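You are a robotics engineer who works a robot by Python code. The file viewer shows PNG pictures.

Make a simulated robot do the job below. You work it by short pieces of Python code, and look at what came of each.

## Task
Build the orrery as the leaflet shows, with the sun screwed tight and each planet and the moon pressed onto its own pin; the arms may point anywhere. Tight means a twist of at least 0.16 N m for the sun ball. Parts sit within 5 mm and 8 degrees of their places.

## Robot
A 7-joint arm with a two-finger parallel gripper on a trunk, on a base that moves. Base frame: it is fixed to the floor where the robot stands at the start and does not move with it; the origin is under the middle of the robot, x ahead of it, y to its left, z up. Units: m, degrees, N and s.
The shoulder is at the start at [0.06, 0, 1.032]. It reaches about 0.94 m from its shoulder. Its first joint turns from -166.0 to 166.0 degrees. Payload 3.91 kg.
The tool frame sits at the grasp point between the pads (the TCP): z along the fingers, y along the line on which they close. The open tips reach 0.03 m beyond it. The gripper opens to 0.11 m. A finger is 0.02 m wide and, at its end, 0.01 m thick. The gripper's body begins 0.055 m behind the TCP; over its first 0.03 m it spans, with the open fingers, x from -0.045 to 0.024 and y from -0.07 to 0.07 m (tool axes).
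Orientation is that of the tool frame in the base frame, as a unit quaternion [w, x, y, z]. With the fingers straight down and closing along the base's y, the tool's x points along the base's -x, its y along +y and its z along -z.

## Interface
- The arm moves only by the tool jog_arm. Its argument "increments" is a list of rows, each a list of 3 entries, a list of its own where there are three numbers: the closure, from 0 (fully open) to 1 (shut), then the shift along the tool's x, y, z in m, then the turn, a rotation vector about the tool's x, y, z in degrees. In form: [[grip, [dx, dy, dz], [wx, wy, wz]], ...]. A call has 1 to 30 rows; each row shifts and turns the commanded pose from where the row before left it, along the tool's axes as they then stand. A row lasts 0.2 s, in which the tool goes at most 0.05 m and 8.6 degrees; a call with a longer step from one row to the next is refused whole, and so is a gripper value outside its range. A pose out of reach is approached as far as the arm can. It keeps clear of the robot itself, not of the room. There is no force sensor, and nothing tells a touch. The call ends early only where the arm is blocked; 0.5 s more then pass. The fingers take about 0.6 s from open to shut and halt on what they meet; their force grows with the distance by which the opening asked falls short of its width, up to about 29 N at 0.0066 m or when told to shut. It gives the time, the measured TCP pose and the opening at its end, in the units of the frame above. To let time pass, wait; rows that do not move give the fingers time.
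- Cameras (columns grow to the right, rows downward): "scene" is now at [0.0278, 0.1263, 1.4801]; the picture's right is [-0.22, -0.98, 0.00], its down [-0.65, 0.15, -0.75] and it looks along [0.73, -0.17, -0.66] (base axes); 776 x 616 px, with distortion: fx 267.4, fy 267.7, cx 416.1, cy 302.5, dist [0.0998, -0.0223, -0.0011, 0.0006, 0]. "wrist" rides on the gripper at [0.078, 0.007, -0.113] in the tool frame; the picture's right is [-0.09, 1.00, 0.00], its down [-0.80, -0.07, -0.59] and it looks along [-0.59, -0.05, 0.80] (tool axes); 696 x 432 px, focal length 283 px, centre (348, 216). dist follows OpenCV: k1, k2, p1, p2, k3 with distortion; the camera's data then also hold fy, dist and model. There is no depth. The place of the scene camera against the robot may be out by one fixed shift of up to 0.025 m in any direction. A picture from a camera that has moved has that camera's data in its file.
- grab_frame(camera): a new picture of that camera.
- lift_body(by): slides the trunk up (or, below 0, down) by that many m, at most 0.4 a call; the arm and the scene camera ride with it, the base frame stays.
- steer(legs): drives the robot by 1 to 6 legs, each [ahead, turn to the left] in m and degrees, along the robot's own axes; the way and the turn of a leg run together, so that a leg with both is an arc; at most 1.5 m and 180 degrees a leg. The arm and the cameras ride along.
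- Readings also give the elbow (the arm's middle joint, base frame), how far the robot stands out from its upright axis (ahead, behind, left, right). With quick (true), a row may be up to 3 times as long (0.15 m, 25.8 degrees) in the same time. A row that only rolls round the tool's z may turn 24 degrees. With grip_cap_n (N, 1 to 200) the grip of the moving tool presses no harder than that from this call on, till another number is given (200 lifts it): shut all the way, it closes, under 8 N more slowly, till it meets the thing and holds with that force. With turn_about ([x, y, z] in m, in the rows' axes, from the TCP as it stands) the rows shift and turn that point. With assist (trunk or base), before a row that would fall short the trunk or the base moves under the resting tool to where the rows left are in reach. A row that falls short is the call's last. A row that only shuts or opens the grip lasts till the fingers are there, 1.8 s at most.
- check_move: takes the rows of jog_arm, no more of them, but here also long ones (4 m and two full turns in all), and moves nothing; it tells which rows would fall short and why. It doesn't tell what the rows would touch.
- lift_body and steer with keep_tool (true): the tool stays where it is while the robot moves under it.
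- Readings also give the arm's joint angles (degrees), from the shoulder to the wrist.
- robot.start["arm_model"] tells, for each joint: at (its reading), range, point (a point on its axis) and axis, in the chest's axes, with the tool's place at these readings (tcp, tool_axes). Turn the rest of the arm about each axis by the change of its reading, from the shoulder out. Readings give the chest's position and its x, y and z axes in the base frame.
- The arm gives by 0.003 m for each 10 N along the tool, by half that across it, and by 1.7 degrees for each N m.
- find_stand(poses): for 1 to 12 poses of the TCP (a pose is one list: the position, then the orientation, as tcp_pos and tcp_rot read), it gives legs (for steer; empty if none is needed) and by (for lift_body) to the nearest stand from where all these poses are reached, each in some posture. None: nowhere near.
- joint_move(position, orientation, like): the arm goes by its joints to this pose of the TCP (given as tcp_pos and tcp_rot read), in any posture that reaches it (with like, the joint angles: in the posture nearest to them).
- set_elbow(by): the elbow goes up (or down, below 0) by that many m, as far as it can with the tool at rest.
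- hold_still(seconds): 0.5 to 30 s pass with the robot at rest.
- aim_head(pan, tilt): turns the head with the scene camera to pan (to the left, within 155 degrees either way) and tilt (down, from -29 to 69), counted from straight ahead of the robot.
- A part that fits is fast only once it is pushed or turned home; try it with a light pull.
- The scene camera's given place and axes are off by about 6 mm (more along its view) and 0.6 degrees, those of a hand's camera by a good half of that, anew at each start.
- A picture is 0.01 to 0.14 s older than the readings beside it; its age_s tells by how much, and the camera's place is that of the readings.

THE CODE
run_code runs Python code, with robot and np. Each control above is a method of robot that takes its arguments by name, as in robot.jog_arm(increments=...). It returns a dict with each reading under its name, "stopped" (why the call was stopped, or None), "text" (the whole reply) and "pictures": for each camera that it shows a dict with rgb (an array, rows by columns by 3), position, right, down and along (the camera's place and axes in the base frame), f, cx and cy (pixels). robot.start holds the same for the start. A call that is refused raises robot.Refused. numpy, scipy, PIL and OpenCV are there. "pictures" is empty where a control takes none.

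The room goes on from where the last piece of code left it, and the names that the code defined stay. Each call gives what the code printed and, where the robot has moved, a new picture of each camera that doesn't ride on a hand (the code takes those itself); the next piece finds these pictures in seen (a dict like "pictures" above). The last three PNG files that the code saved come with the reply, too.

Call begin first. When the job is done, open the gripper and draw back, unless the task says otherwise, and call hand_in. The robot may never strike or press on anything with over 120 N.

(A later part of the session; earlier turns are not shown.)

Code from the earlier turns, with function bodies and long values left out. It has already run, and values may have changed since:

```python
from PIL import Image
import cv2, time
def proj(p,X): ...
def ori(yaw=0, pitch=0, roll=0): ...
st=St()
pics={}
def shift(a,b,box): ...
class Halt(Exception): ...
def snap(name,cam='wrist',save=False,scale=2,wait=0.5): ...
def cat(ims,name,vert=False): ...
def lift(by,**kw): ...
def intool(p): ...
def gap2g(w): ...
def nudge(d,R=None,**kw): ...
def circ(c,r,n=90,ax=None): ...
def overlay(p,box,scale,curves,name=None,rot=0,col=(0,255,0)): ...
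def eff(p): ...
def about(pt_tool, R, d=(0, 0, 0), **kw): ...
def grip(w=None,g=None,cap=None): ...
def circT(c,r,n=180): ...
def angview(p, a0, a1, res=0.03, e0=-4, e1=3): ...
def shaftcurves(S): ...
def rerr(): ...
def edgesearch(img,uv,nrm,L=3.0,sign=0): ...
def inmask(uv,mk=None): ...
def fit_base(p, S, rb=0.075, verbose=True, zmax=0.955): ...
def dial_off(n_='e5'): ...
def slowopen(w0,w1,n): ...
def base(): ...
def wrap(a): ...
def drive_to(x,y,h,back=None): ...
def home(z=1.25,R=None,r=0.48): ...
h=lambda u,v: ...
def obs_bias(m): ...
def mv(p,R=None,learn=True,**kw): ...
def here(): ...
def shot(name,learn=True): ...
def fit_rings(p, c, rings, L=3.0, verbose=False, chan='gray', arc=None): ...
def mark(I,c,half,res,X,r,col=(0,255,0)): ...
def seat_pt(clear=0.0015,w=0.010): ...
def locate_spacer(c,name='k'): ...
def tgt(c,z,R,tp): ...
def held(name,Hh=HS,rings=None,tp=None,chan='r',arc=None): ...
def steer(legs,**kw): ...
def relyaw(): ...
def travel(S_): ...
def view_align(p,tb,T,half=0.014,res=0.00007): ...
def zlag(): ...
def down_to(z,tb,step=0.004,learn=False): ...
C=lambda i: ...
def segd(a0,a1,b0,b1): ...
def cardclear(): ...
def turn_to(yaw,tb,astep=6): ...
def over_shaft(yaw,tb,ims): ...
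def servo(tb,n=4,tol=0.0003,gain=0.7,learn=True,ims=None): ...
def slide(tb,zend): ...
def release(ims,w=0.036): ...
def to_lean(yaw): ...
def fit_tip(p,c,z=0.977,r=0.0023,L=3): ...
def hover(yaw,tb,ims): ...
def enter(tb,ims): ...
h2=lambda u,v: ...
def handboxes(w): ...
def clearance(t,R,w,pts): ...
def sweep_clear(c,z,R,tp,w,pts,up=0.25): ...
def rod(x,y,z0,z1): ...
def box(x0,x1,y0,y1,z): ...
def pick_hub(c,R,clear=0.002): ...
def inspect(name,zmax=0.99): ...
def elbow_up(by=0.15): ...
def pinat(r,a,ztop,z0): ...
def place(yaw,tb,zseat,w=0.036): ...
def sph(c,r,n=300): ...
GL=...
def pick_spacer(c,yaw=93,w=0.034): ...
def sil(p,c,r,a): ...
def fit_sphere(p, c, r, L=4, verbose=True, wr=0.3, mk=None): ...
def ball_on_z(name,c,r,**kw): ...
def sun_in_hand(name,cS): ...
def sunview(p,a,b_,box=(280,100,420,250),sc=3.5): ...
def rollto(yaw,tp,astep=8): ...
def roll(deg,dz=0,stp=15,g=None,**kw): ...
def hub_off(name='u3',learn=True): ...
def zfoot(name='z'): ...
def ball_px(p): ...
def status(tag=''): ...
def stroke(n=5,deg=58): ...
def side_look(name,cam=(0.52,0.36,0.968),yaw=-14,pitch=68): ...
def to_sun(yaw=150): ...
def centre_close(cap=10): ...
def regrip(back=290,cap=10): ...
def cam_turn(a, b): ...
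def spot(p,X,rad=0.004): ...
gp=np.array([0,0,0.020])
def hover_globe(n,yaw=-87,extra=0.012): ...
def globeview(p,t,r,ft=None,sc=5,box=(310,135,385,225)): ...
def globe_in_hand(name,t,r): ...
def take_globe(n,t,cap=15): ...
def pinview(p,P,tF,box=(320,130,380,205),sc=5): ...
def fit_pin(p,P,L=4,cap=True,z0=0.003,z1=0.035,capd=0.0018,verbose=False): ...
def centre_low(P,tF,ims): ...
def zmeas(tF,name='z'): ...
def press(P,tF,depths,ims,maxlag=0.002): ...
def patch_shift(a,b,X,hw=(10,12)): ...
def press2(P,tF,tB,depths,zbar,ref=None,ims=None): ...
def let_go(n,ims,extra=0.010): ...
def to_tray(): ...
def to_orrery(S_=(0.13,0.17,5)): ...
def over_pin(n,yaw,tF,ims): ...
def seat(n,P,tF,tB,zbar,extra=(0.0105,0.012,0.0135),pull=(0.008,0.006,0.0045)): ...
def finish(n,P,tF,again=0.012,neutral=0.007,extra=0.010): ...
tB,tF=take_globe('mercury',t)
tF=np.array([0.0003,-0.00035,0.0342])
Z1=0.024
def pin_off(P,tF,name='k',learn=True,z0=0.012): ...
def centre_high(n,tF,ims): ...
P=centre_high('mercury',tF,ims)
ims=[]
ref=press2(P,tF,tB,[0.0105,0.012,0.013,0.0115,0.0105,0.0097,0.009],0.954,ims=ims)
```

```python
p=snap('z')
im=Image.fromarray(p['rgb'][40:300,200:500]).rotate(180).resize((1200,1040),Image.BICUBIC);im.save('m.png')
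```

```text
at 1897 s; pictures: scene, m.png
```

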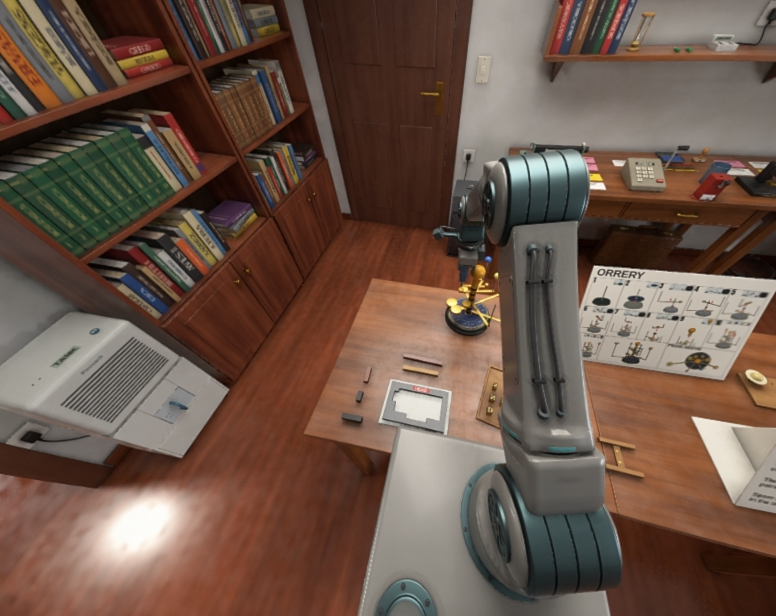

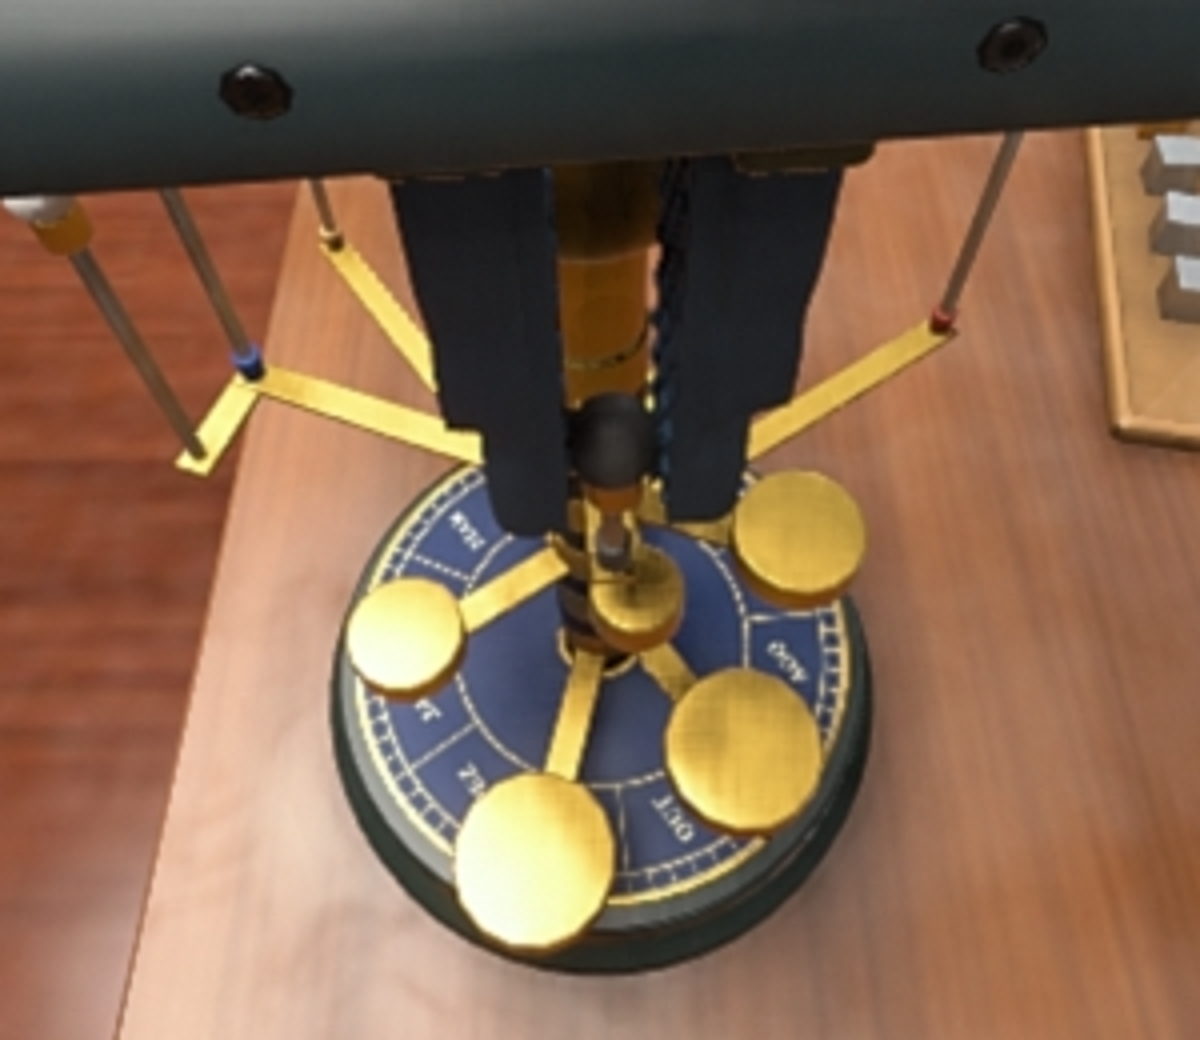

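```python
ref=pics['z'];seq=[]
def trk(q,ref):
    out=[]
    for bx in [(341,154,353,171),(340,205,358,220),(338,178,357,202),(473,232,496,254)]:
        try: out.append(np.round(shift(ref,q,bx),2).tolist())
        except cv2.error: out.append(None)
    return out
ims=[]
for d in (0.010,0.011,0.012,0.011,0.010,0.0093,0.0086):
    down_to(P[2]-d,tF,0.0015);zf=zmeas(tF);q=pics['z'];seq.append(q)
    print('cmd %.1f in %.1f'%(d*1e3,(P[2]-zf)*1e3),'collar, sun neck, globe, moon',trk(q,ref))
    ims.append(overlay('z',(332,145,364,225),6,[],None,180))
cat(ims,'m')
```

```text
cmd 10.0 in 8.7 collar, sun neck, globe, moon [[-0.09000000357627869, -0.33000001311302185], None, [0.20999999344348907, 0.3199999928474426], [-0.7400000095367432, 0.05999999865889549]]
cmd 11.0 in 9.0 collar, sun neck, globe, moon [[-0.20000000298023224, 0.07000000029802322], [-0.8100000023841858, 0.1899999976158142], [0.18000000715255737, 0.12999999523162842], [-0.17000000178813934, 0.05000000074505806]]
cmd 12.0 in 9.6 collar, sun neck, globe, moon [[0.11999999731779099, 1.0299999713897705], [-1.6799999475479126, 1.2799999713897705], [0.10999999940395355, 0.44999998807907104], [0.05999999865889549, -0.029999999329447746]]
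cmd 11.0 in 9.6 collar, sun neck, globe, moon [[0.05999999865889549, 1.0700000524520874], [-1.8600000143051147, 1.2899999618530273], [0.17000000178813934, 0.4399999976158142], [-0.10000000149011612, 0.03999999910593033]]
cmd 10.0 in 9.6 collar, sun neck, globe, moon [[0.12999999523162842, 1.159999966621399], [-1.909999966621399, 1.2599999904632568], [-0.30000001192092896, -0.11999999731779099], [0.23999999463558197, 0.03999999910593033]]
cmd 9.3 in 9.4 collar, sun neck, globe, moon [[-0.2800000011920929, 0.4399999976158142], [0.05999999865889549, -0.1599999964237213], [0.019999999552965164, -0.05999999865889549], [-0.25999999046325684, 0.019999999552965164]]
cmd 8.6 in 9.3 collar, sun neck, globe, moon [[-0.019999999552965164, 0.1599999964237213], [1.0700000524520874, -0.949999988079071], [0.009999999776482582, 0.11999999731779099], [-0.9100000262260437, 0.05000000074505806]]
at 1903 s; pictures: scene, m.png
```

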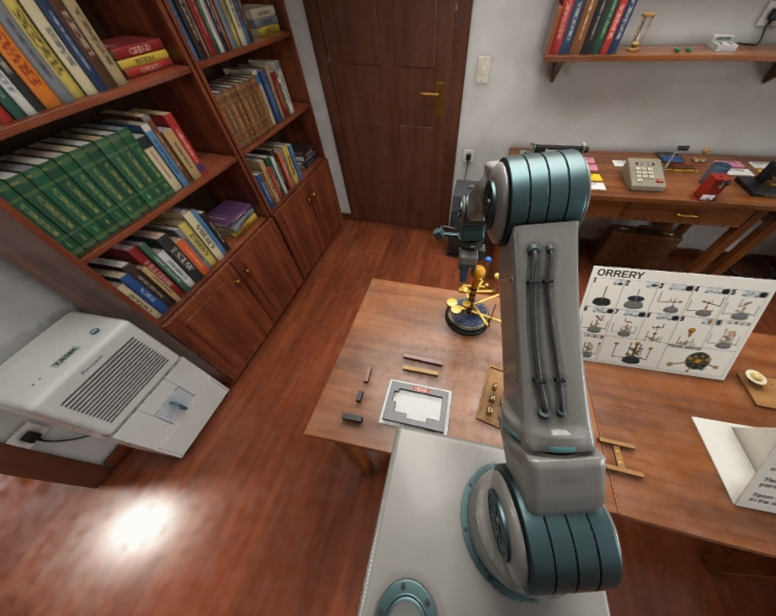

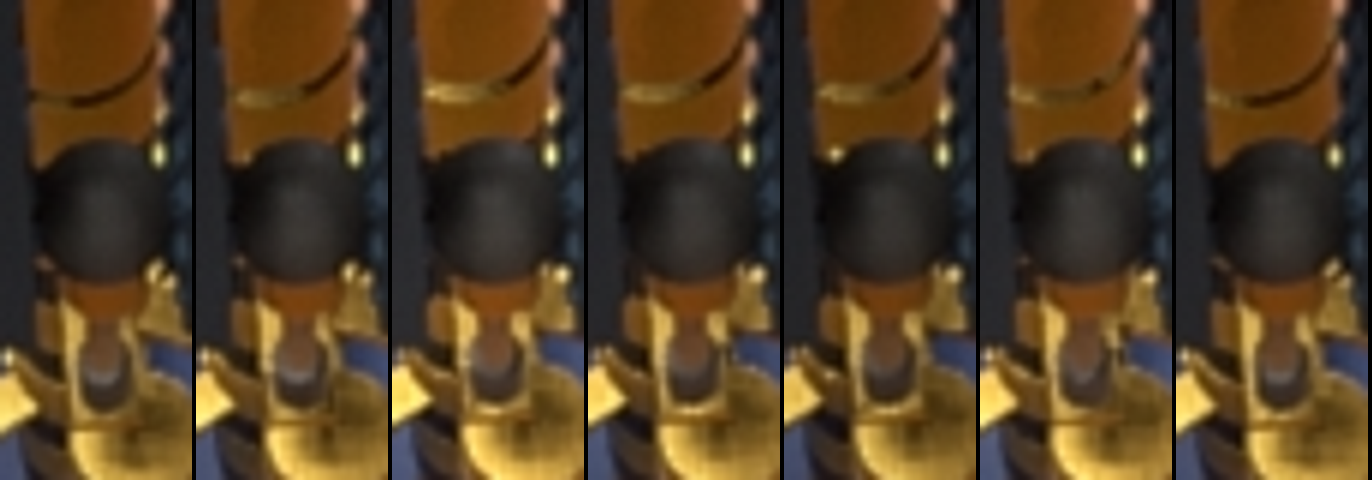

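```python
ims=[]
for d in (0.008,0.0075,0.007):
    down_to(P[2]-d,tF,0.0015);zf=zmeas(tF);q=pics['z'];seq.append(q)
    print('cmd %.1f in %.1f'%(d*1e3,(P[2]-zf)*1e3),'collar, sun neck, globe, moon',np.round([x if x else [np.nan]*2 for x in trk(q,ref)],2).tolist())
    ims.append(overlay('z',(332,145,364,225),6,[],None,180))
for d in (0.009,0.011):
    down_to(P[2]-d,tF,0.0015);zf=zmeas(tF);q=pics['z'];seq.append(q)
    print('cmd %.1f in %.1f'%(d*1e3,(P[2]-zf)*1e3),'collar, sun neck, globe, moon',np.round([x if x else [np.nan]*2 for x in trk(q,ref)],2).tolist())
    ims.append(overlay('z',(332,145,364,225),6,[],None,180))
cat(ims,'m')
```

```text
cmd 8.0 in 9.3 collar, sun neck, globe, moon [[-0.02, 0.1], [0.04, -0.6], [-0.04, 0.14], [-0.95, 0.08]]
cmd 7.5 in 8.7 collar, sun neck, globe, moon [[-0.14, -0.39], [-2.33, -0.71], [-0.03, 0.0], [-1.92, 0.14]]
cmd 7.0 in 7.3 collar, sun neck, globe, moon [[-0.23, -0.76], [nan, nan], [-0.14, 0.43], [-4.65, 0.36]]
cmd 9.0 in 7.8 collar, sun neck, globe, moon [[-0.23, -0.46], [-0.07, -1.03], [-0.07, 0.16], [-2.03, 0.18]]
cmd 11.0 in 10.3 collar, sun neck, globe, moon [[0.08, 1.3], [-1.03, 1.23], [-0.1, 0.51], [0.12, -0.09]]
at 1908 s; pictures: scene, m.png
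```

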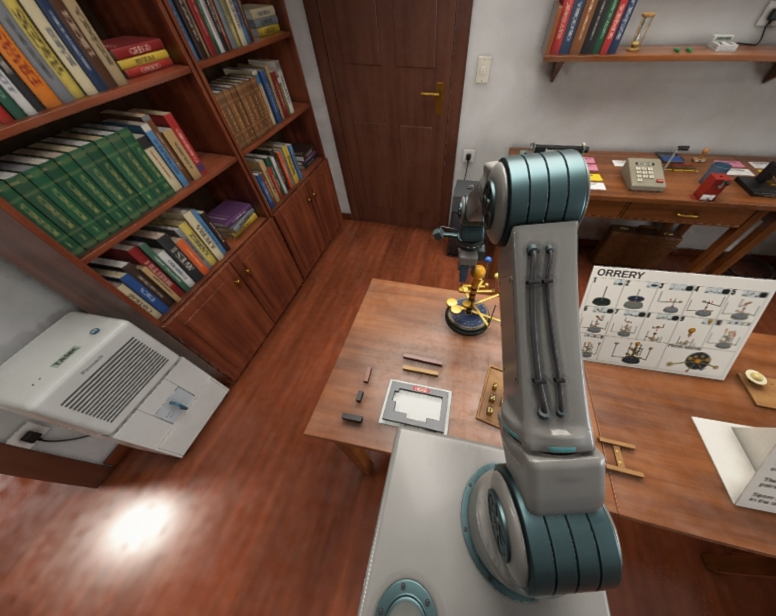

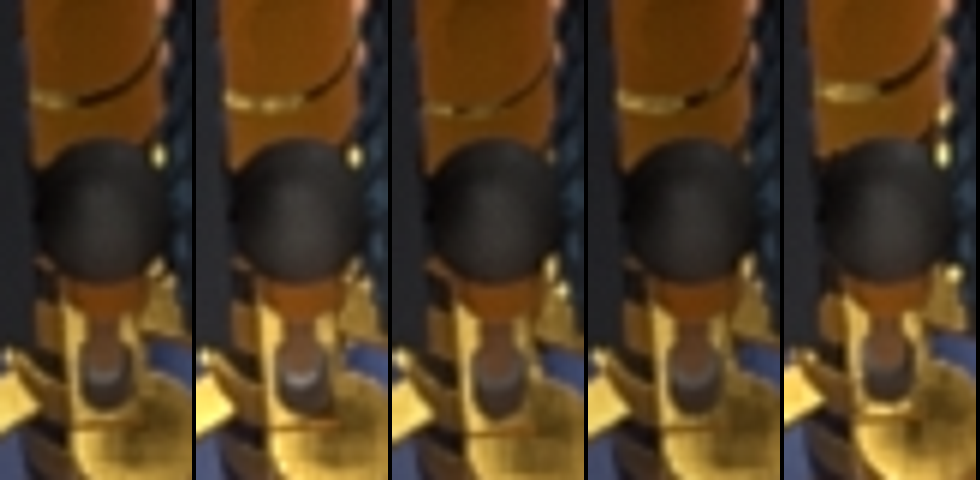

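```python
ims=[]
def sunz(q,ref):
    # static dial patches -> hand motion
    return np.round([patch_shift(ref,q,X,(14,14)) for X in ([0.6542,0.2381,0.880],[0.827,0.277,0.905])],2).tolist()
for d in (0.009,0.008,0.007,0.0065,0.006):
    down_to(P[2]-d,tF,0.0015);zf=zmeas(tF);q=pics['z'];seq.append(q)
    print('cmd %.1f in %.1f'%(d*1e3,(P[2]-zf)*1e3),'collar',np.round(shift(ref,q,(341,154,353,171)),2),'others',sunz(q,ref))
    ims.append(overlay('z',(332,145,364,225),6,[],None,180))
cat(ims,'m')
```

```text
cmd 9.0 in 9.1 collar [-0.05 -0.16] others [[-0.10000000149011612, -0.4699999988079071], [-0.2199999988079071, -0.5699999928474426]]
cmd 8.0 in 8.7 collar [-0.14 -0.4 ] others [[-0.15000000596046448, -0.6899999976158142], [-0.5899999737739563, -0.7400000095367432]]
cmd 7.0 in 7.9 collar [-0.02 -0.55] others [[-0.029999999329447746, -0.8899999856948853], [-0.6600000262260437, -1.0499999523162842]]
cmd 6.5 in 7.3 collar [-0.2  -0.59] others [[-0.2199999988079071, -1.7100000381469727], [-1.1399999856948853, -1.940000057220459]]
cmd 6.0 in 6.9 collar [-0.37 -1.3 ] others [[-0.18000000715255737, -2.180000066757202], [-1.2300000190734863, -2.369999885559082]]
at 1913 s; pictures: scene, m.png
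```

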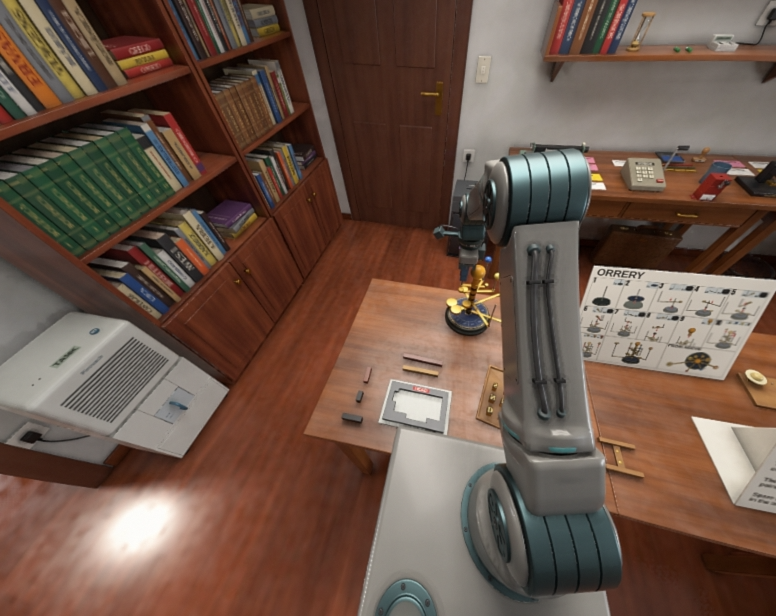

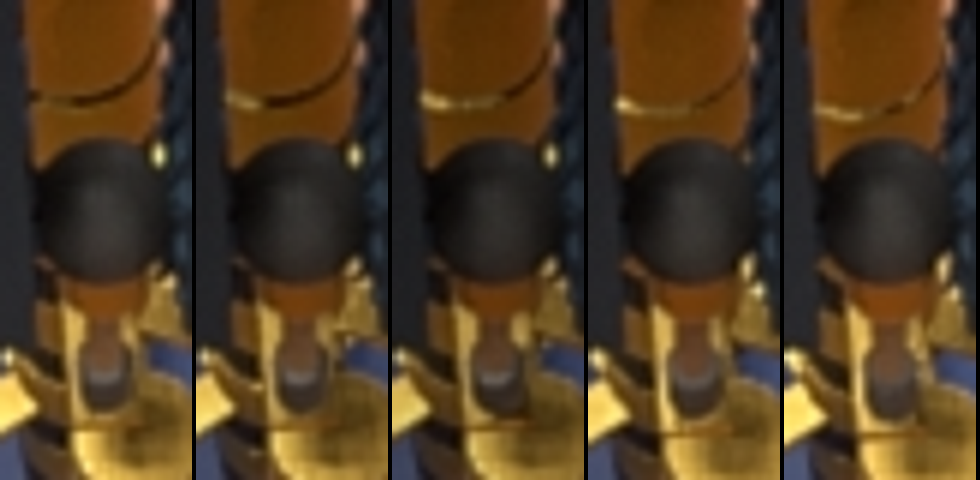

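```python
ims=[]
for d in (0.0053,0.0046,0.0039,0.0032,0.0025,0.0015,0.0005):
    down_to(P[2]-d,tF,0.0015);zf=zmeas(tF);q=pics['z'];seq.append(q)
    try: cs=np.round(shift(ref,q,(341,154,353,171)),2)
    except cv2.error: cs=None
    print('cmd %.1f in %.1f'%(d*1e3,(P[2]-zf)*1e3),'collar',cs,'others',np.round(sunz(q,ref),2).tolist(),np.round(rerr(),2))
    ims.append(overlay('z',(332,145,364,225),6,[],None,180))
cat(ims,'m')
```

```text
cmd 5.3 in 6.6 collar [-0.35 -1.86] others [[-0.22, -2.4], [-1.29, -2.71]] [ 0.01 -0.16 -0.03]
cmd 4.6 in 6.5 collar [-0.28 -2.22] others [[-0.12, -2.8], [-1.26, -3.07]] [ 0.02 -0.32 -0.19]
cmd 3.9 in 4.2 collar [-0.51 -4.26] others [[0.33, -3.4], [-2.43, -3.8]] [-0.06 -0.25 -0.19]
cmd 3.2 in 4.3 collar [-0.37 -3.74] others [[0.51, -3.32], [-2.31, -3.76]] [ 0.02 -0.32 -0.11]
cmd 2.5 in 3.1 collar [-0.44 -4.33] others [[0.55, -3.83], [-2.61, -4.21]] [ 0.02 -0.32 -0.11]
cmd 1.5 in 1.5 collar [ 0.04 -4.99] others [[1.64, -4.5], [-2.2, -5.06]] [-0.06 -0.25 -0.03]
cmd 0.5 in 0.3 collar [1.26 0.89] others [[1.76, -5.14], [-2.62, -5.83]] [-0.06 -0.25 -0.03]
at 1920 s; pictures: scene, m.png
```

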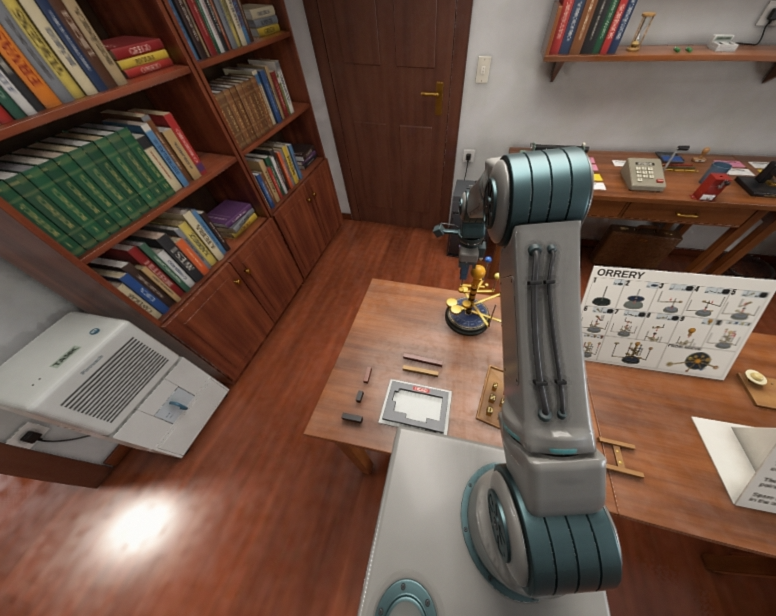

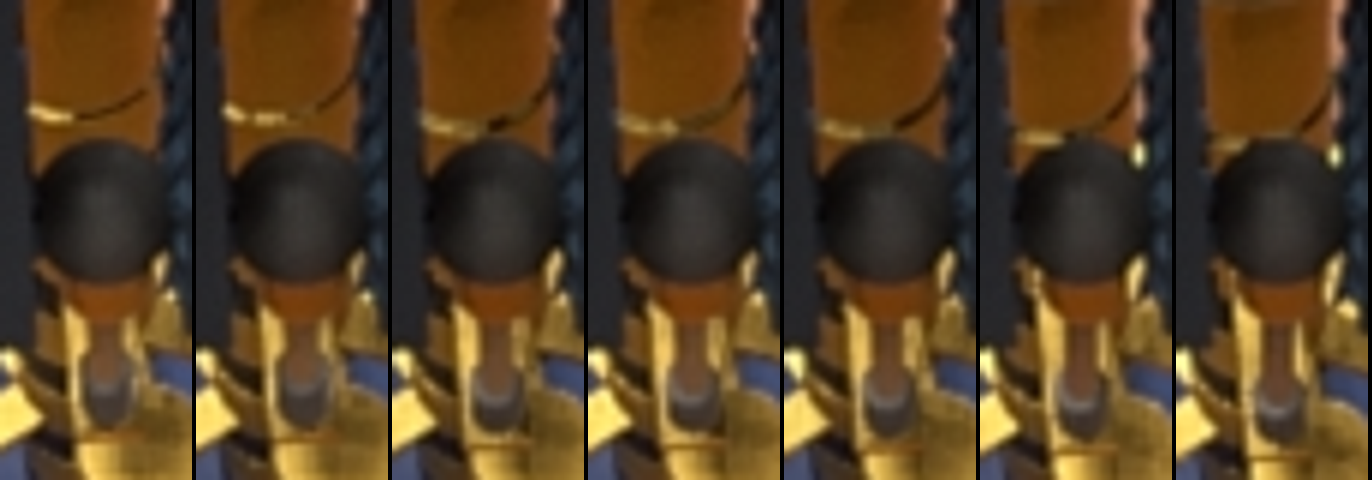

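```python
ims=[]
down_to(P[2]+0.005,tF,0.002)
centre_low(P,tF,ims)
snap('z');ref0=pics['z']
for d in (0.0,0.003,0.006,0.0075,0.009):
    down_to(P[2]-d,tF,0.0015);zf=zmeas(tF);q=pics['z'];er=eff(ref0)
    sg=patch_shift(ref0,q,er['tcp']+er['tR']@(tF+tB)/2,(7,16))
    print('cmd %.1f in %.1f'%(d*1e3,(P[2]-zf)*1e3),'globe px',np.round(sg,2),np.round(rerr(),2),st.last['finger_gap'])
    if d<0.005 and (zf-(P[2]-d)>0.0022 or abs(sg).max()>1.2): raise Halt('not entering')
ims=[]
for d in (0.0105,0.012,0.013,0.0105,0.0085,0.007):
    down_to(P[2]-d,tF,0.0015);zf=zmeas(tF);q=pics['z']
    try: cs=np.round(shift(ref,q,(341,154,353,171)),2)
    except cv2.error: cs=None
    print('cmd %.1f in %.1f'%(d*1e3,(P[2]-zf)*1e3),'collar',cs,'others',np.round(sunz(q,ref),2).tolist(),np.round(rerr(),2))
    ims.append(overlay('z',(332,145,364,225),6,[],None,180))
cat(ims,'m')
```

```text
low [np.float64(0.95), np.float64(-0.32), np.float64(-0.35), np.float64(0.87), np.float64(0.49), np.float64(-0.44)] foot-pin [-0.13  1.43 -1.79]
cmd 0.0 in 0.2 globe px [-0.42 -0.15] [-0.06 -0.25 -0.03] 0.012
cmd 3.0 in 3.0 globe px [0.31 0.15] [-0.06 -0.25 -0.03] 0.012
cmd 6.0 in 6.4 globe px [0.62 0.32] [-0.06 -0.25 -0.03] 0.012
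cmd 7.5 in 7.8 globe px [0.74 0.32] [-0.06 -0.25 -0.03] 0.012
cmd 9.0 in 9.8 globe px [0.89 0.35] [-0.06 -0.25 -0.03] 0.012
cmd 10.5 in 11.0 collar [-0.44  0.38] others [[-1.87, 0.24], [-1.76, 0.72]] [-0.06 -0.25 -0.03]
cmd 12.0 in 11.3 collar [-0.09  0.59] others [[-2.12, 0.57], [-1.98, 1.11]] [-0.06 -0.25 -0.03]
cmd 13.0 in 10.4 collar None others [[-1.96, 1.25], [-1.69, 1.29]] [-0.24 -0.1  -0.19]
cmd 10.5 in 11.0 collar [-0.26 -0.13] others [[-1.03, 0.56], [-1.0, 0.54]] [-0.14 -0.33 -0.11]
cmd 8.5 in 8.5 collar [-0.29 -0.67] others [[-1.43, -0.34], [-1.95, -0.67]] [ 0.02 -0.32 -0.03]
cmd 7.0 in 7.3 collar [ 0.08 -0.45] others [[-0.82, -1.42], [-1.85, -1.68]] [-0.15 -0.17 -0.03]
at 1938 s; pictures: scene, m.png
```

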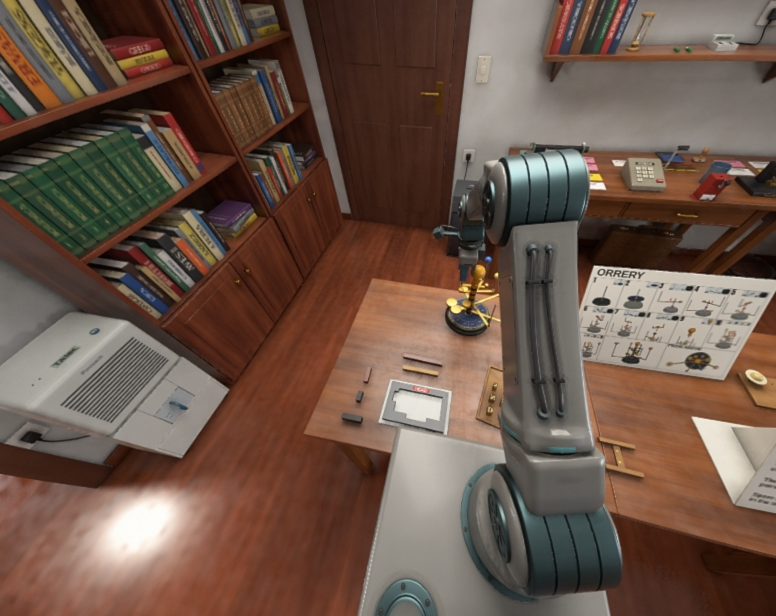

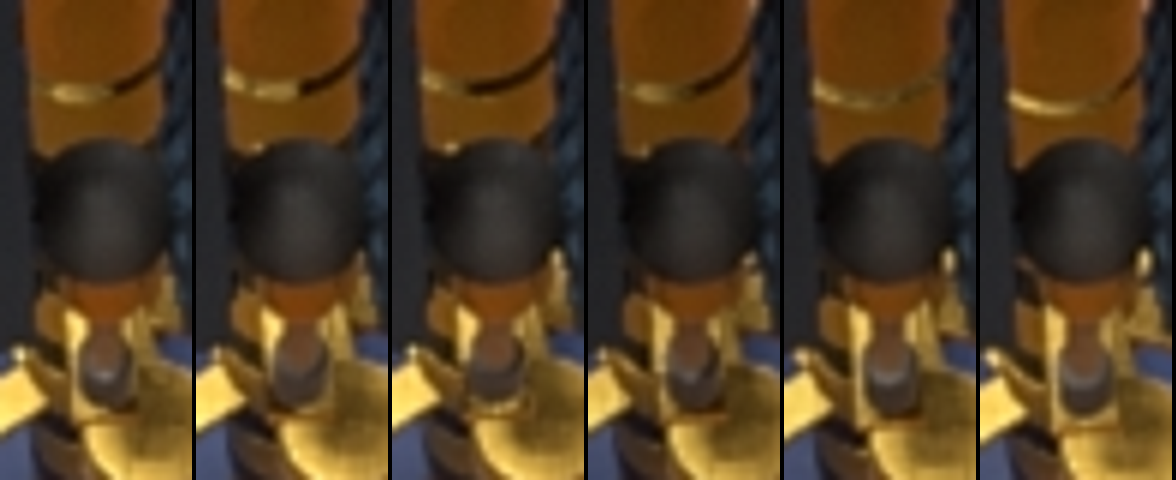

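```python
p=finish('mercury',P,tF,again=0.011,neutral=0.009,extra=0.008)
im=Image.fromarray(p['rgb'][20:290,200:500]).rotate(180).resize((1050,945),Image.BICUBIC);im.save('m.png')
```

```text
in 10.2
gap 0.022
at 1945 s; pictures: scene, m2.png, m.png
```

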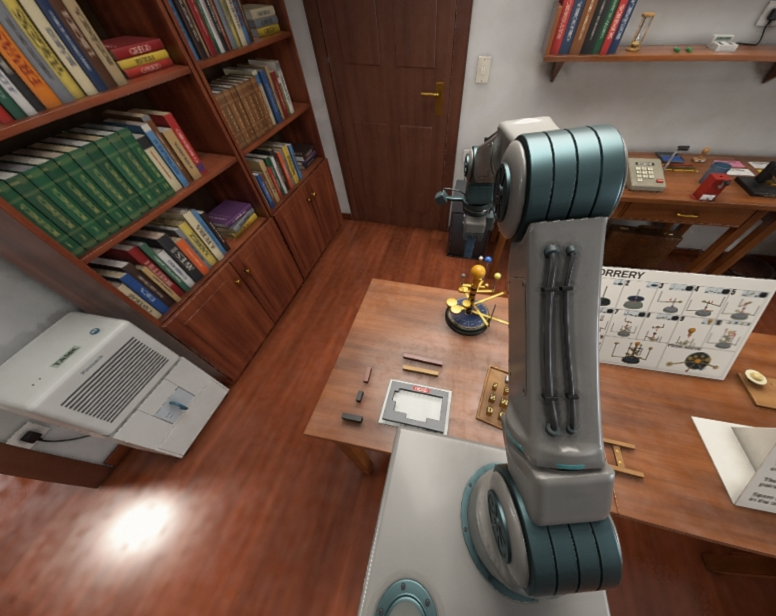

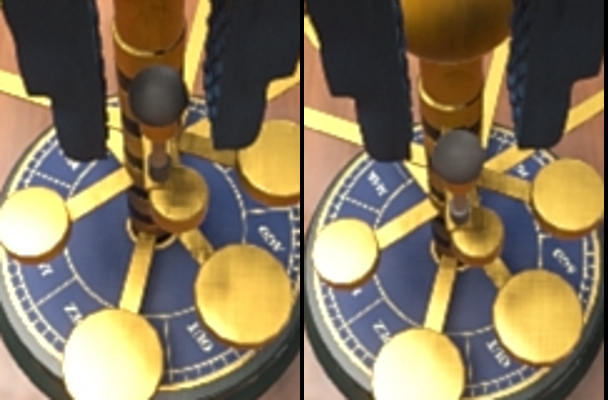

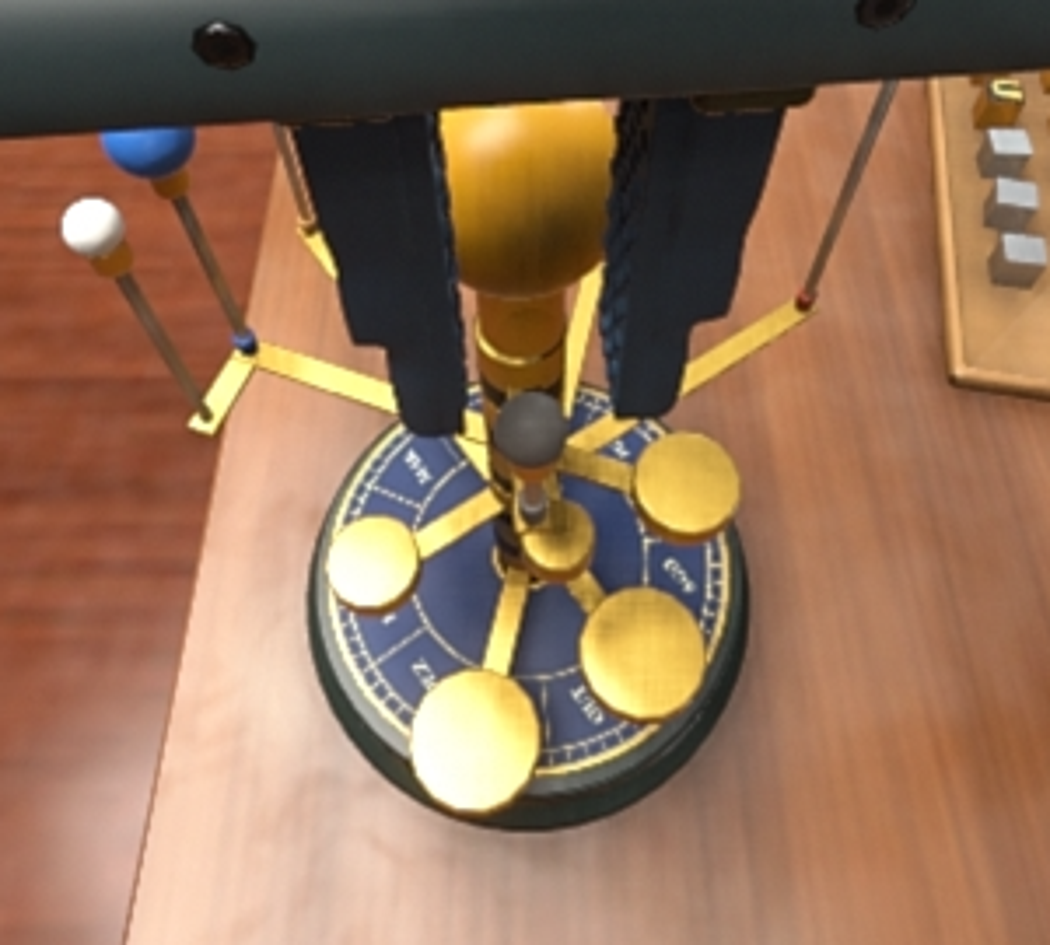

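```python
to_tray()
c,r=GL['saturn'];c=np.array(c);R=ori(-87,0)
mv(c+[0,0,0.33]-R@gp,R,g=gap2g(0.066),astep=8);print(cardclear())
mv(c+[0,0,0.12]-R@gp,R)
if abs(st.last['joint angles'][2])>22: elbow_up()
print(cardclear(),base())
p=shot('k');Image.fromarray(p['rgb']).rotate(180).resize((1392,864),Image.BICUBIC).save('m.png')
```

```text
base [0.1405, -0.4812, -20.5] gap 0.022 q [-7.1, 11.0, -8.2, 104.6, 1.6, 64.4, 65.4]
0.216
0.179 (array([ 0.1405, -0.4812]), -20.5)
at 1966 s; pictures: scene, m.png
```

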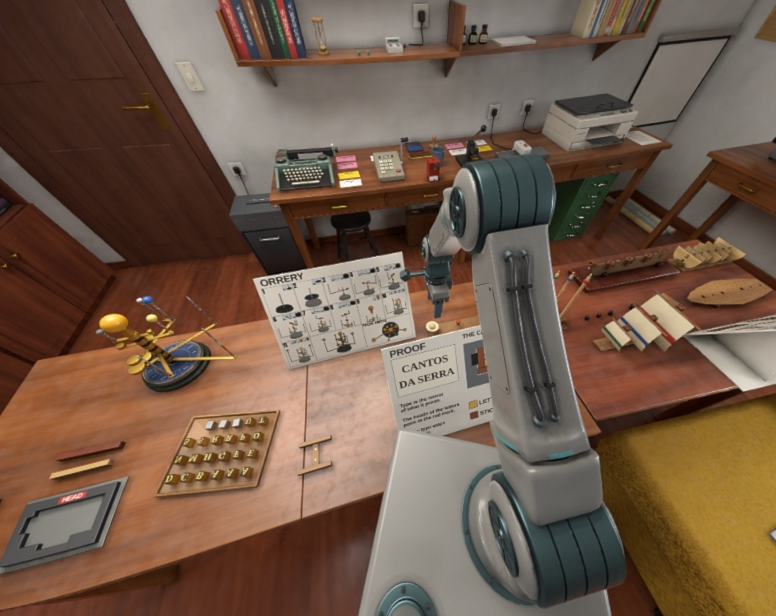

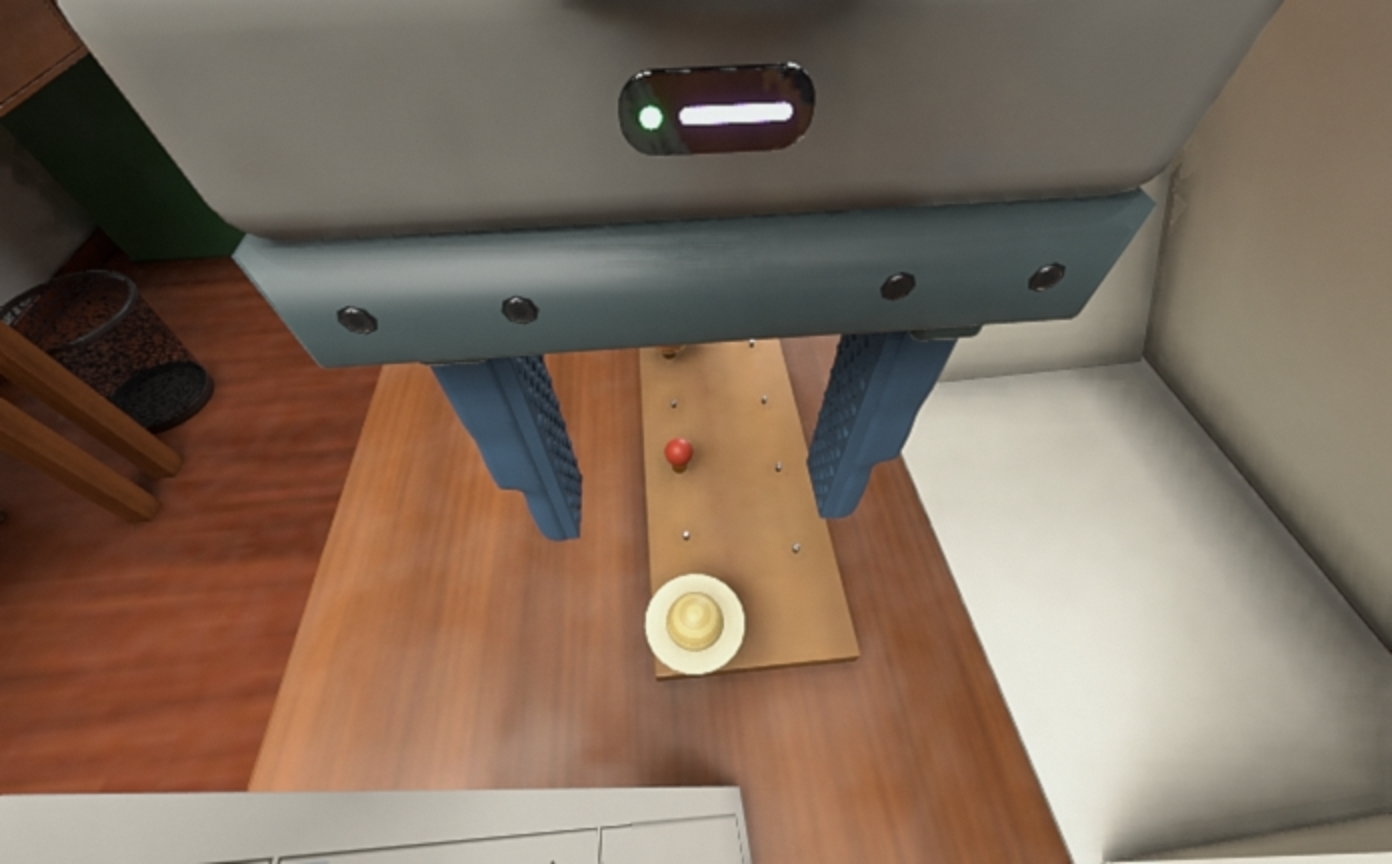

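```python
SV=[pics['k']]
for d in ([0,0,0.06],[0,0.04,0.05],[0.04,0.0,0.05],[0,0,0.03]):
    mv(c+np.array(d)-R@gp,R);SV.append(shot('k'));print(cardclear())
ims=[]
for p in SV:
    u,v=proj(p,c)[0].astype(int);ims.append(overlay(p,(u-50,v-50,u+50,v+50),2.8,[],None,180))
cat(ims,'m')
```

```text
0.174
0.172
0.19
0.16
at 1972 s; pictures: scene, m.png
```

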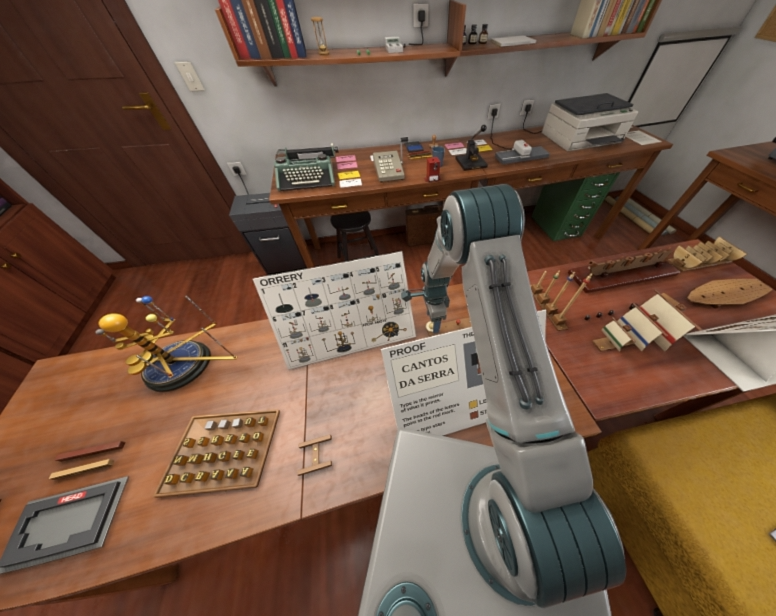

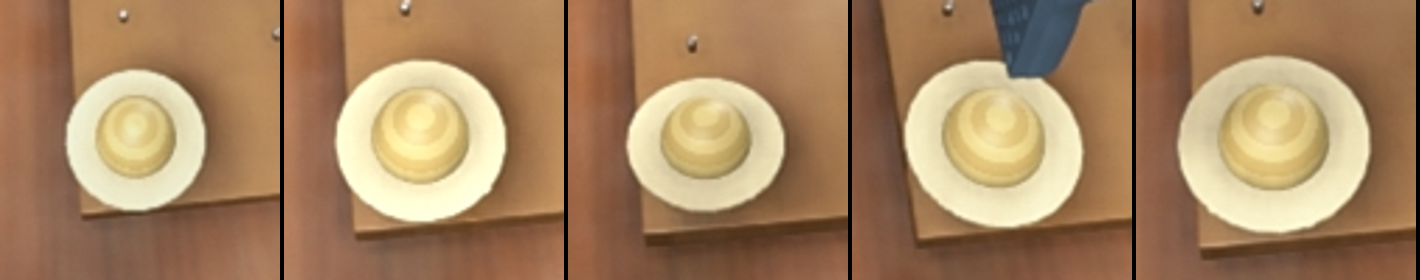

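```python
from scipy.optimize import least_squares
from scipy.ndimage import map_coordinates, gaussian_filter
def circ3(c,n,r,N=72):
    n=np.array(n,float);n/=np.linalg.norm(n);a=np.cross(n,[0,1,0.01]);a/=np.linalg.norm(a);b=np.cross(n,a)
    t=np.linspace(0,2*np.pi,N,endpoint=False);return c+r*(np.outer(np.cos(t),a)+np.outer(np.sin(t),b))
def ring_edges(p,c,n,r,L=5,N=72,minstep=12):
    X=circ3(c,n,r,N);uv=proj(p,X);tg=np.roll(uv,-1,0)-np.roll(uv,1,0);nr=np.c_[tg[:,1],-tg[:,0]];nr/=np.linalg.norm(nr,axis=1)[:,None]
    if np.mean(np.sum(nr*(uv-uv.mean(0)),1))<0: nr=-nr
    img=p['rgb'].astype(float);img=img[...,1]*0.6+img[...,2]*0.4
    s=np.arange(-L,L+0.01,0.25);out=[]
    for q,m in zip(uv,nr):
        pr=map_coordinates(img,[q[1]+s*m[1],q[0]+s*m[0]],order=3,mode='nearest');g=-(pr[4:]-pr[:-4]);i=g.argmax()
        if g[i]<minstep or i<1 or i>len(g)-2: continue
        lo,hi=max(0,i-4),min(len(g),i+5);w=np.clip(g[lo:hi]-0.4*g[i],0,None);ss=(s[2:-2][lo:hi]*w).sum()/w.sum();out.append(q+ss*m)
    return np.array(out)
def rays(p,uv):
    d=np.outer((uv[:,0]-p['cx'])/p['f'],p['right'])+np.outer((uv[:,1]-p['cy'])/p['f'],p['down'])+np.array(p['along']);return d
def ring_res(p,uv,c,n,r):
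    n=np.array(n)/np.linalg.norm(n);d=rays(p,uv);t=((c-p['position'])@n)/(d@n);X=p['position']+d*t[:,None];return np.linalg.norm(X-c,axis=1)-r
x=np.r_[c,0,0,0.023]
for L in (6,3,2):
    E=[ring_edges(p,x[:3],[x[3],x[4],1],x[5],L) for p in SV]
    s=least_squares(lambda x:np.concatenate([ring_res(p,e,x[:3],[x[3],x[4],1],x[5]) for p,e in zip(SV,E)])*1e3,x,loss='soft_l1',f_scale=0.3,x_scale=[.001]*3+[.02]*2+[.001]);x=s.x
    print(x,np.degrees(x[3:5]),np.median(abs(s.fun)),[len(e) for e in E])
xr=x.copy()
for p,e in zip(SV,E):
    s=least_squares(lambda y:ring_res(p,e,np.r_[y[:2],xr[2]],[y[2],y[3],1],y[4])*1e3,np.r_[xr[:2],xr[3:]],loss='soft_l1',f_scale=0.2);print(s.x,np.degrees(s.x[2:4]),np.median(abs(s.fun)))
ims=[]
for p in SV:
    u,v=proj(p,c)[0].astype(int);ims.append(overlay(p,(u-45,v-45,u+45,v+45),3.2,[circ3(xr[:3],[xr[3],xr[4],1],xr[5],36),circ3(xr[:3],p['position']-xr[:3],0.013,24)],None,180))
cat(ims,'m')
```

```text
[ 0.7242 -0.4983  0.8103 -0.0002  0.0042  0.0223] [-0.0127  0.2391] 0.23739218780704022 [72, 72, 72, 71, 72]
[ 0.7241 -0.4983  0.8103 -0.      0.0055  0.0223] [-0.0005  0.3143] 0.23606156553925006 [72, 72, 72, 69, 72]
[ 0.7242 -0.4987  0.8096  0.0017  0.0043  0.0224] [0.096  0.2451] 0.19512079458801346 [72, 72, 72, 56, 72]
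[ 0.7248 -0.499   0.0046  0.0148  0.0223] [0.2625 0.8483] 0.06524096148593367
[ 0.7242 -0.4989 -0.0007  0.002   0.0224] [-0.0422  0.1153] 0.0633046816211659
[ 0.724  -0.4985 -0.0006  0.0079  0.0222] [-0.0371  0.4505] 0.06546972757547759
[ 0.7232 -0.4982  0.0048  0.0011  0.0224] [0.2744 0.0603] 0.061709232616270066
[ 0.7243 -0.4986  0.0064  0.0103  0.0224] [0.3684 0.5903] 0.04932981111797213
at 1972 s; pictures: m.png
```

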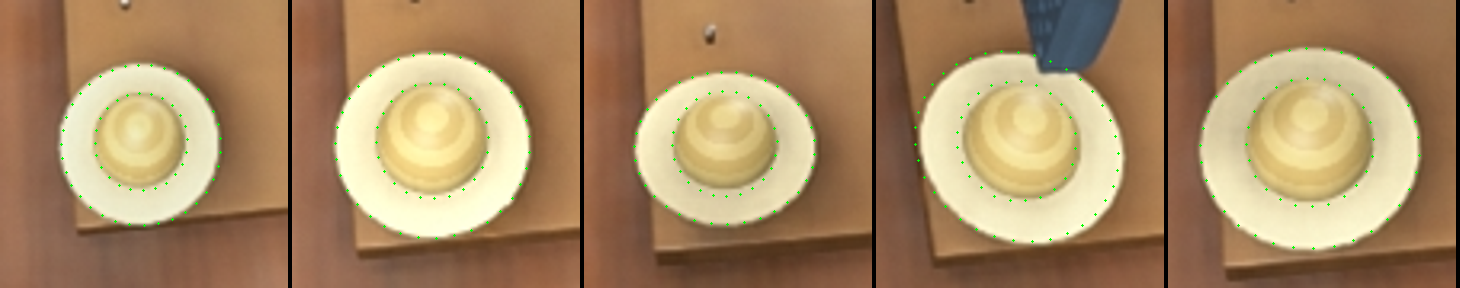

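```python
def fit_ringdisc(p,c,r=0.0221,n=(0,0),free_tilt=False,free_r=False,Ls=(4,2),arcmask=None,minstep=12):
    x=np.r_[c[:2],n,r];z=c[2]
    for L in Ls:
        e=ring_edges(p,np.r_[x[:2],z],[x[2],x[3],1],x[4],L,minstep=minstep)
        idx=[0,1]+([2,3] if free_tilt else [])+([4] if free_r else [])
        def f(y):
            w=x.copy();w[idx]=y;return ring_res(p,e,np.r_[w[:2],z],[w[2],w[3],1],w[4])*1e3
        s=least_squares(f,x[idx],loss='cauchy',f_scale=0.15,x_scale=np.array([.001,.001,.02,.02,.001])[idx]);x[idx]=s.x
    return np.r_[x[:2],z],x[2:4],x[4],np.median(abs(s.fun)),len(e)
c1=np.array([0.7243,-0.4977,0.8125])
grip(w=0.060)
for dz in (0.025,0.012,0.005,0):
    mv(c1+[0,0,dz]-R@gp,R,step=0.006);p=shot('k');c1,n_,r_,rs,N=fit_ringdisc(p,c1,free_r=True);print(c1,r_,rs,N,np.round(p['tR'].T@(c1-p['tcp'])*1e3,2),cardclear())
for i in range(5):
    t=p['tR'].T@(c1-p['tcp']);e=t-[0,-0.0003,gp[2]]
    if abs(e[1])<0.0004 and abs(e[0])<0.0006 or i==4: break
    nudge(st.R@[e[0]*0.6,e[1]*0.7,0]);p=shot('k');c1,n_,r_,rs,N=fit_ringdisc(p,c1,free_r=True);print(c1,r_,rs,N,np.round(p['tR'].T@(c1-p['tcp'])*1e3,2))
overlay(p,(260,120,440,250),6,[circ3(c1,[0,0,1],r_,36)],'m',180)
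```

```text
gap 0.0608
[ 0.7242 -0.4975  0.8125] 0.02213377421360697 0.06296471080203571 72 [ 0.53  0.23 44.52] 0.157
[ 0.7232 -0.4971  0.8125] 0.022034627879276014 0.05379221327650972 72 [ 0.35 -1.66 31.63] 0.153
[ 0.7238 -0.4975  0.8125] 0.021975228434913285 0.06988281869685711 72 [-0.14  0.3  25.07] 0.148
[ 0.7239 -0.4973  0.8125] 0.021985288883590783 0.06643111596689975 72 [-0.22  0.15 20.02] 0.146
[ 0.7242 -0.4974  0.8125] 0.022011724644477097 0.069555941423027 72 [-0.33  0.15 20.13]
[ 0.7236 -0.4975  0.8125] 0.022059271017207702 0.0777192325257161 72 [-0.28 -0.94 20.15]
[ 0.7243 -0.4971  0.8125] 0.022061125949620616 0.05837997225763801 72 [ 0.24  0.12 20.2 ]
[ 0.7246 -0.497   0.8125] 0.022063810350356823 0.04348226908247599 72 [ 0.2   0.14 20.24]
at 1981 s; pictures: scene, m.png
```

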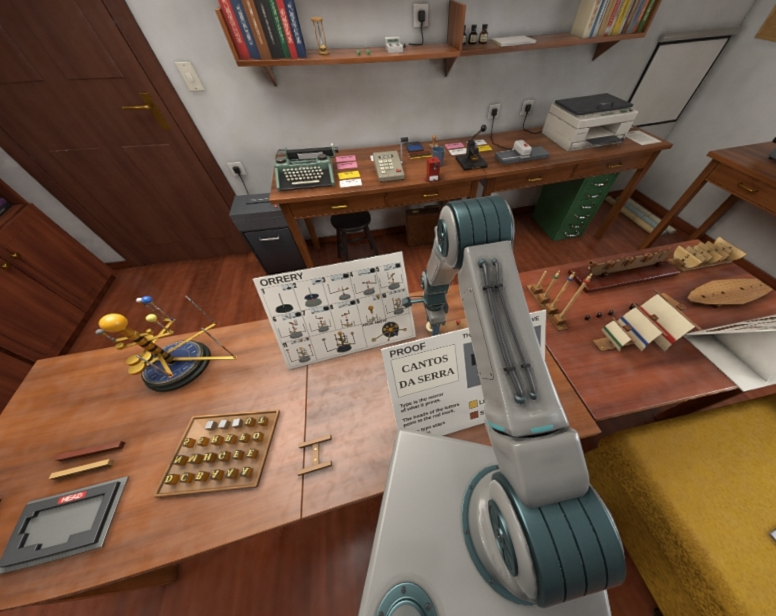

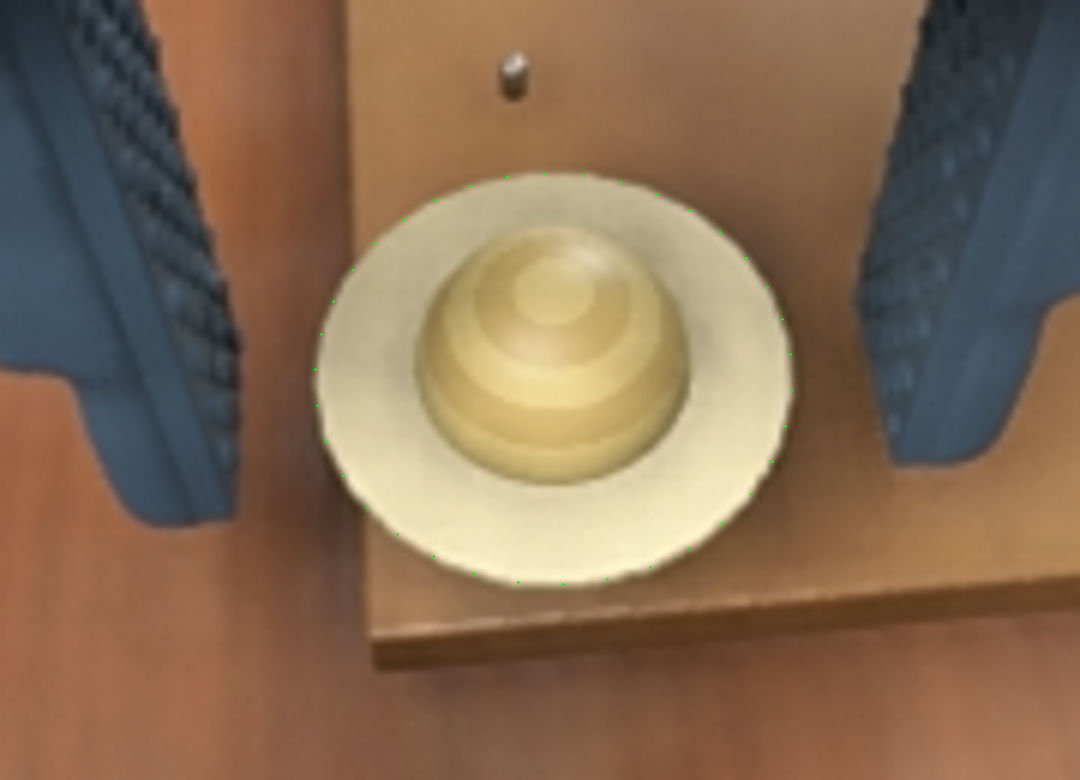

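```python
p0=pics['k'];t0=p0['tR'].T@(c1-p0['tcp'])
gpw=grip(g=1,cap=15);p1=shot('k1')
def ring_in_hand(p,t,**kw):
    X=p['tcp']+p['tR']@t;X,n_,r_,rs,N=fit_ringdisc(p,X,0.02205,free_tilt=True,**kw);nt=p['tR'].T@np.r_[n_,1];nt=-nt/np.linalg.norm(nt)
    a=p['tR'].T@(X-p['tcp']);print('ring',np.round(a*1e3,2),'axis(down) in tool',np.round(np.degrees(nt[:2]),2),'r',round(r_,5),round(rs,3),N);return a,nt,X,n_
a,nt,X,n_=ring_in_hand(p0,t0);a,nt,X,n_=ring_in_hand(p1,t0)
overlay(p1,(260,120,440,250),6,[circ3(X,np.r_[n_,1],0.022,36)],'m',180)
```

```text
gap 0.0414
ring [ 0.21  0.15 20.24] axis(down) in tool [-0.11 -0.01] r 0.02205 0.053 72
ring [-0.18 -0.32 20.24] axis(down) in tool [-0.64 -0.63] r 0.02205 0.066 66
at 1984 s; pictures: scene, m.png
```

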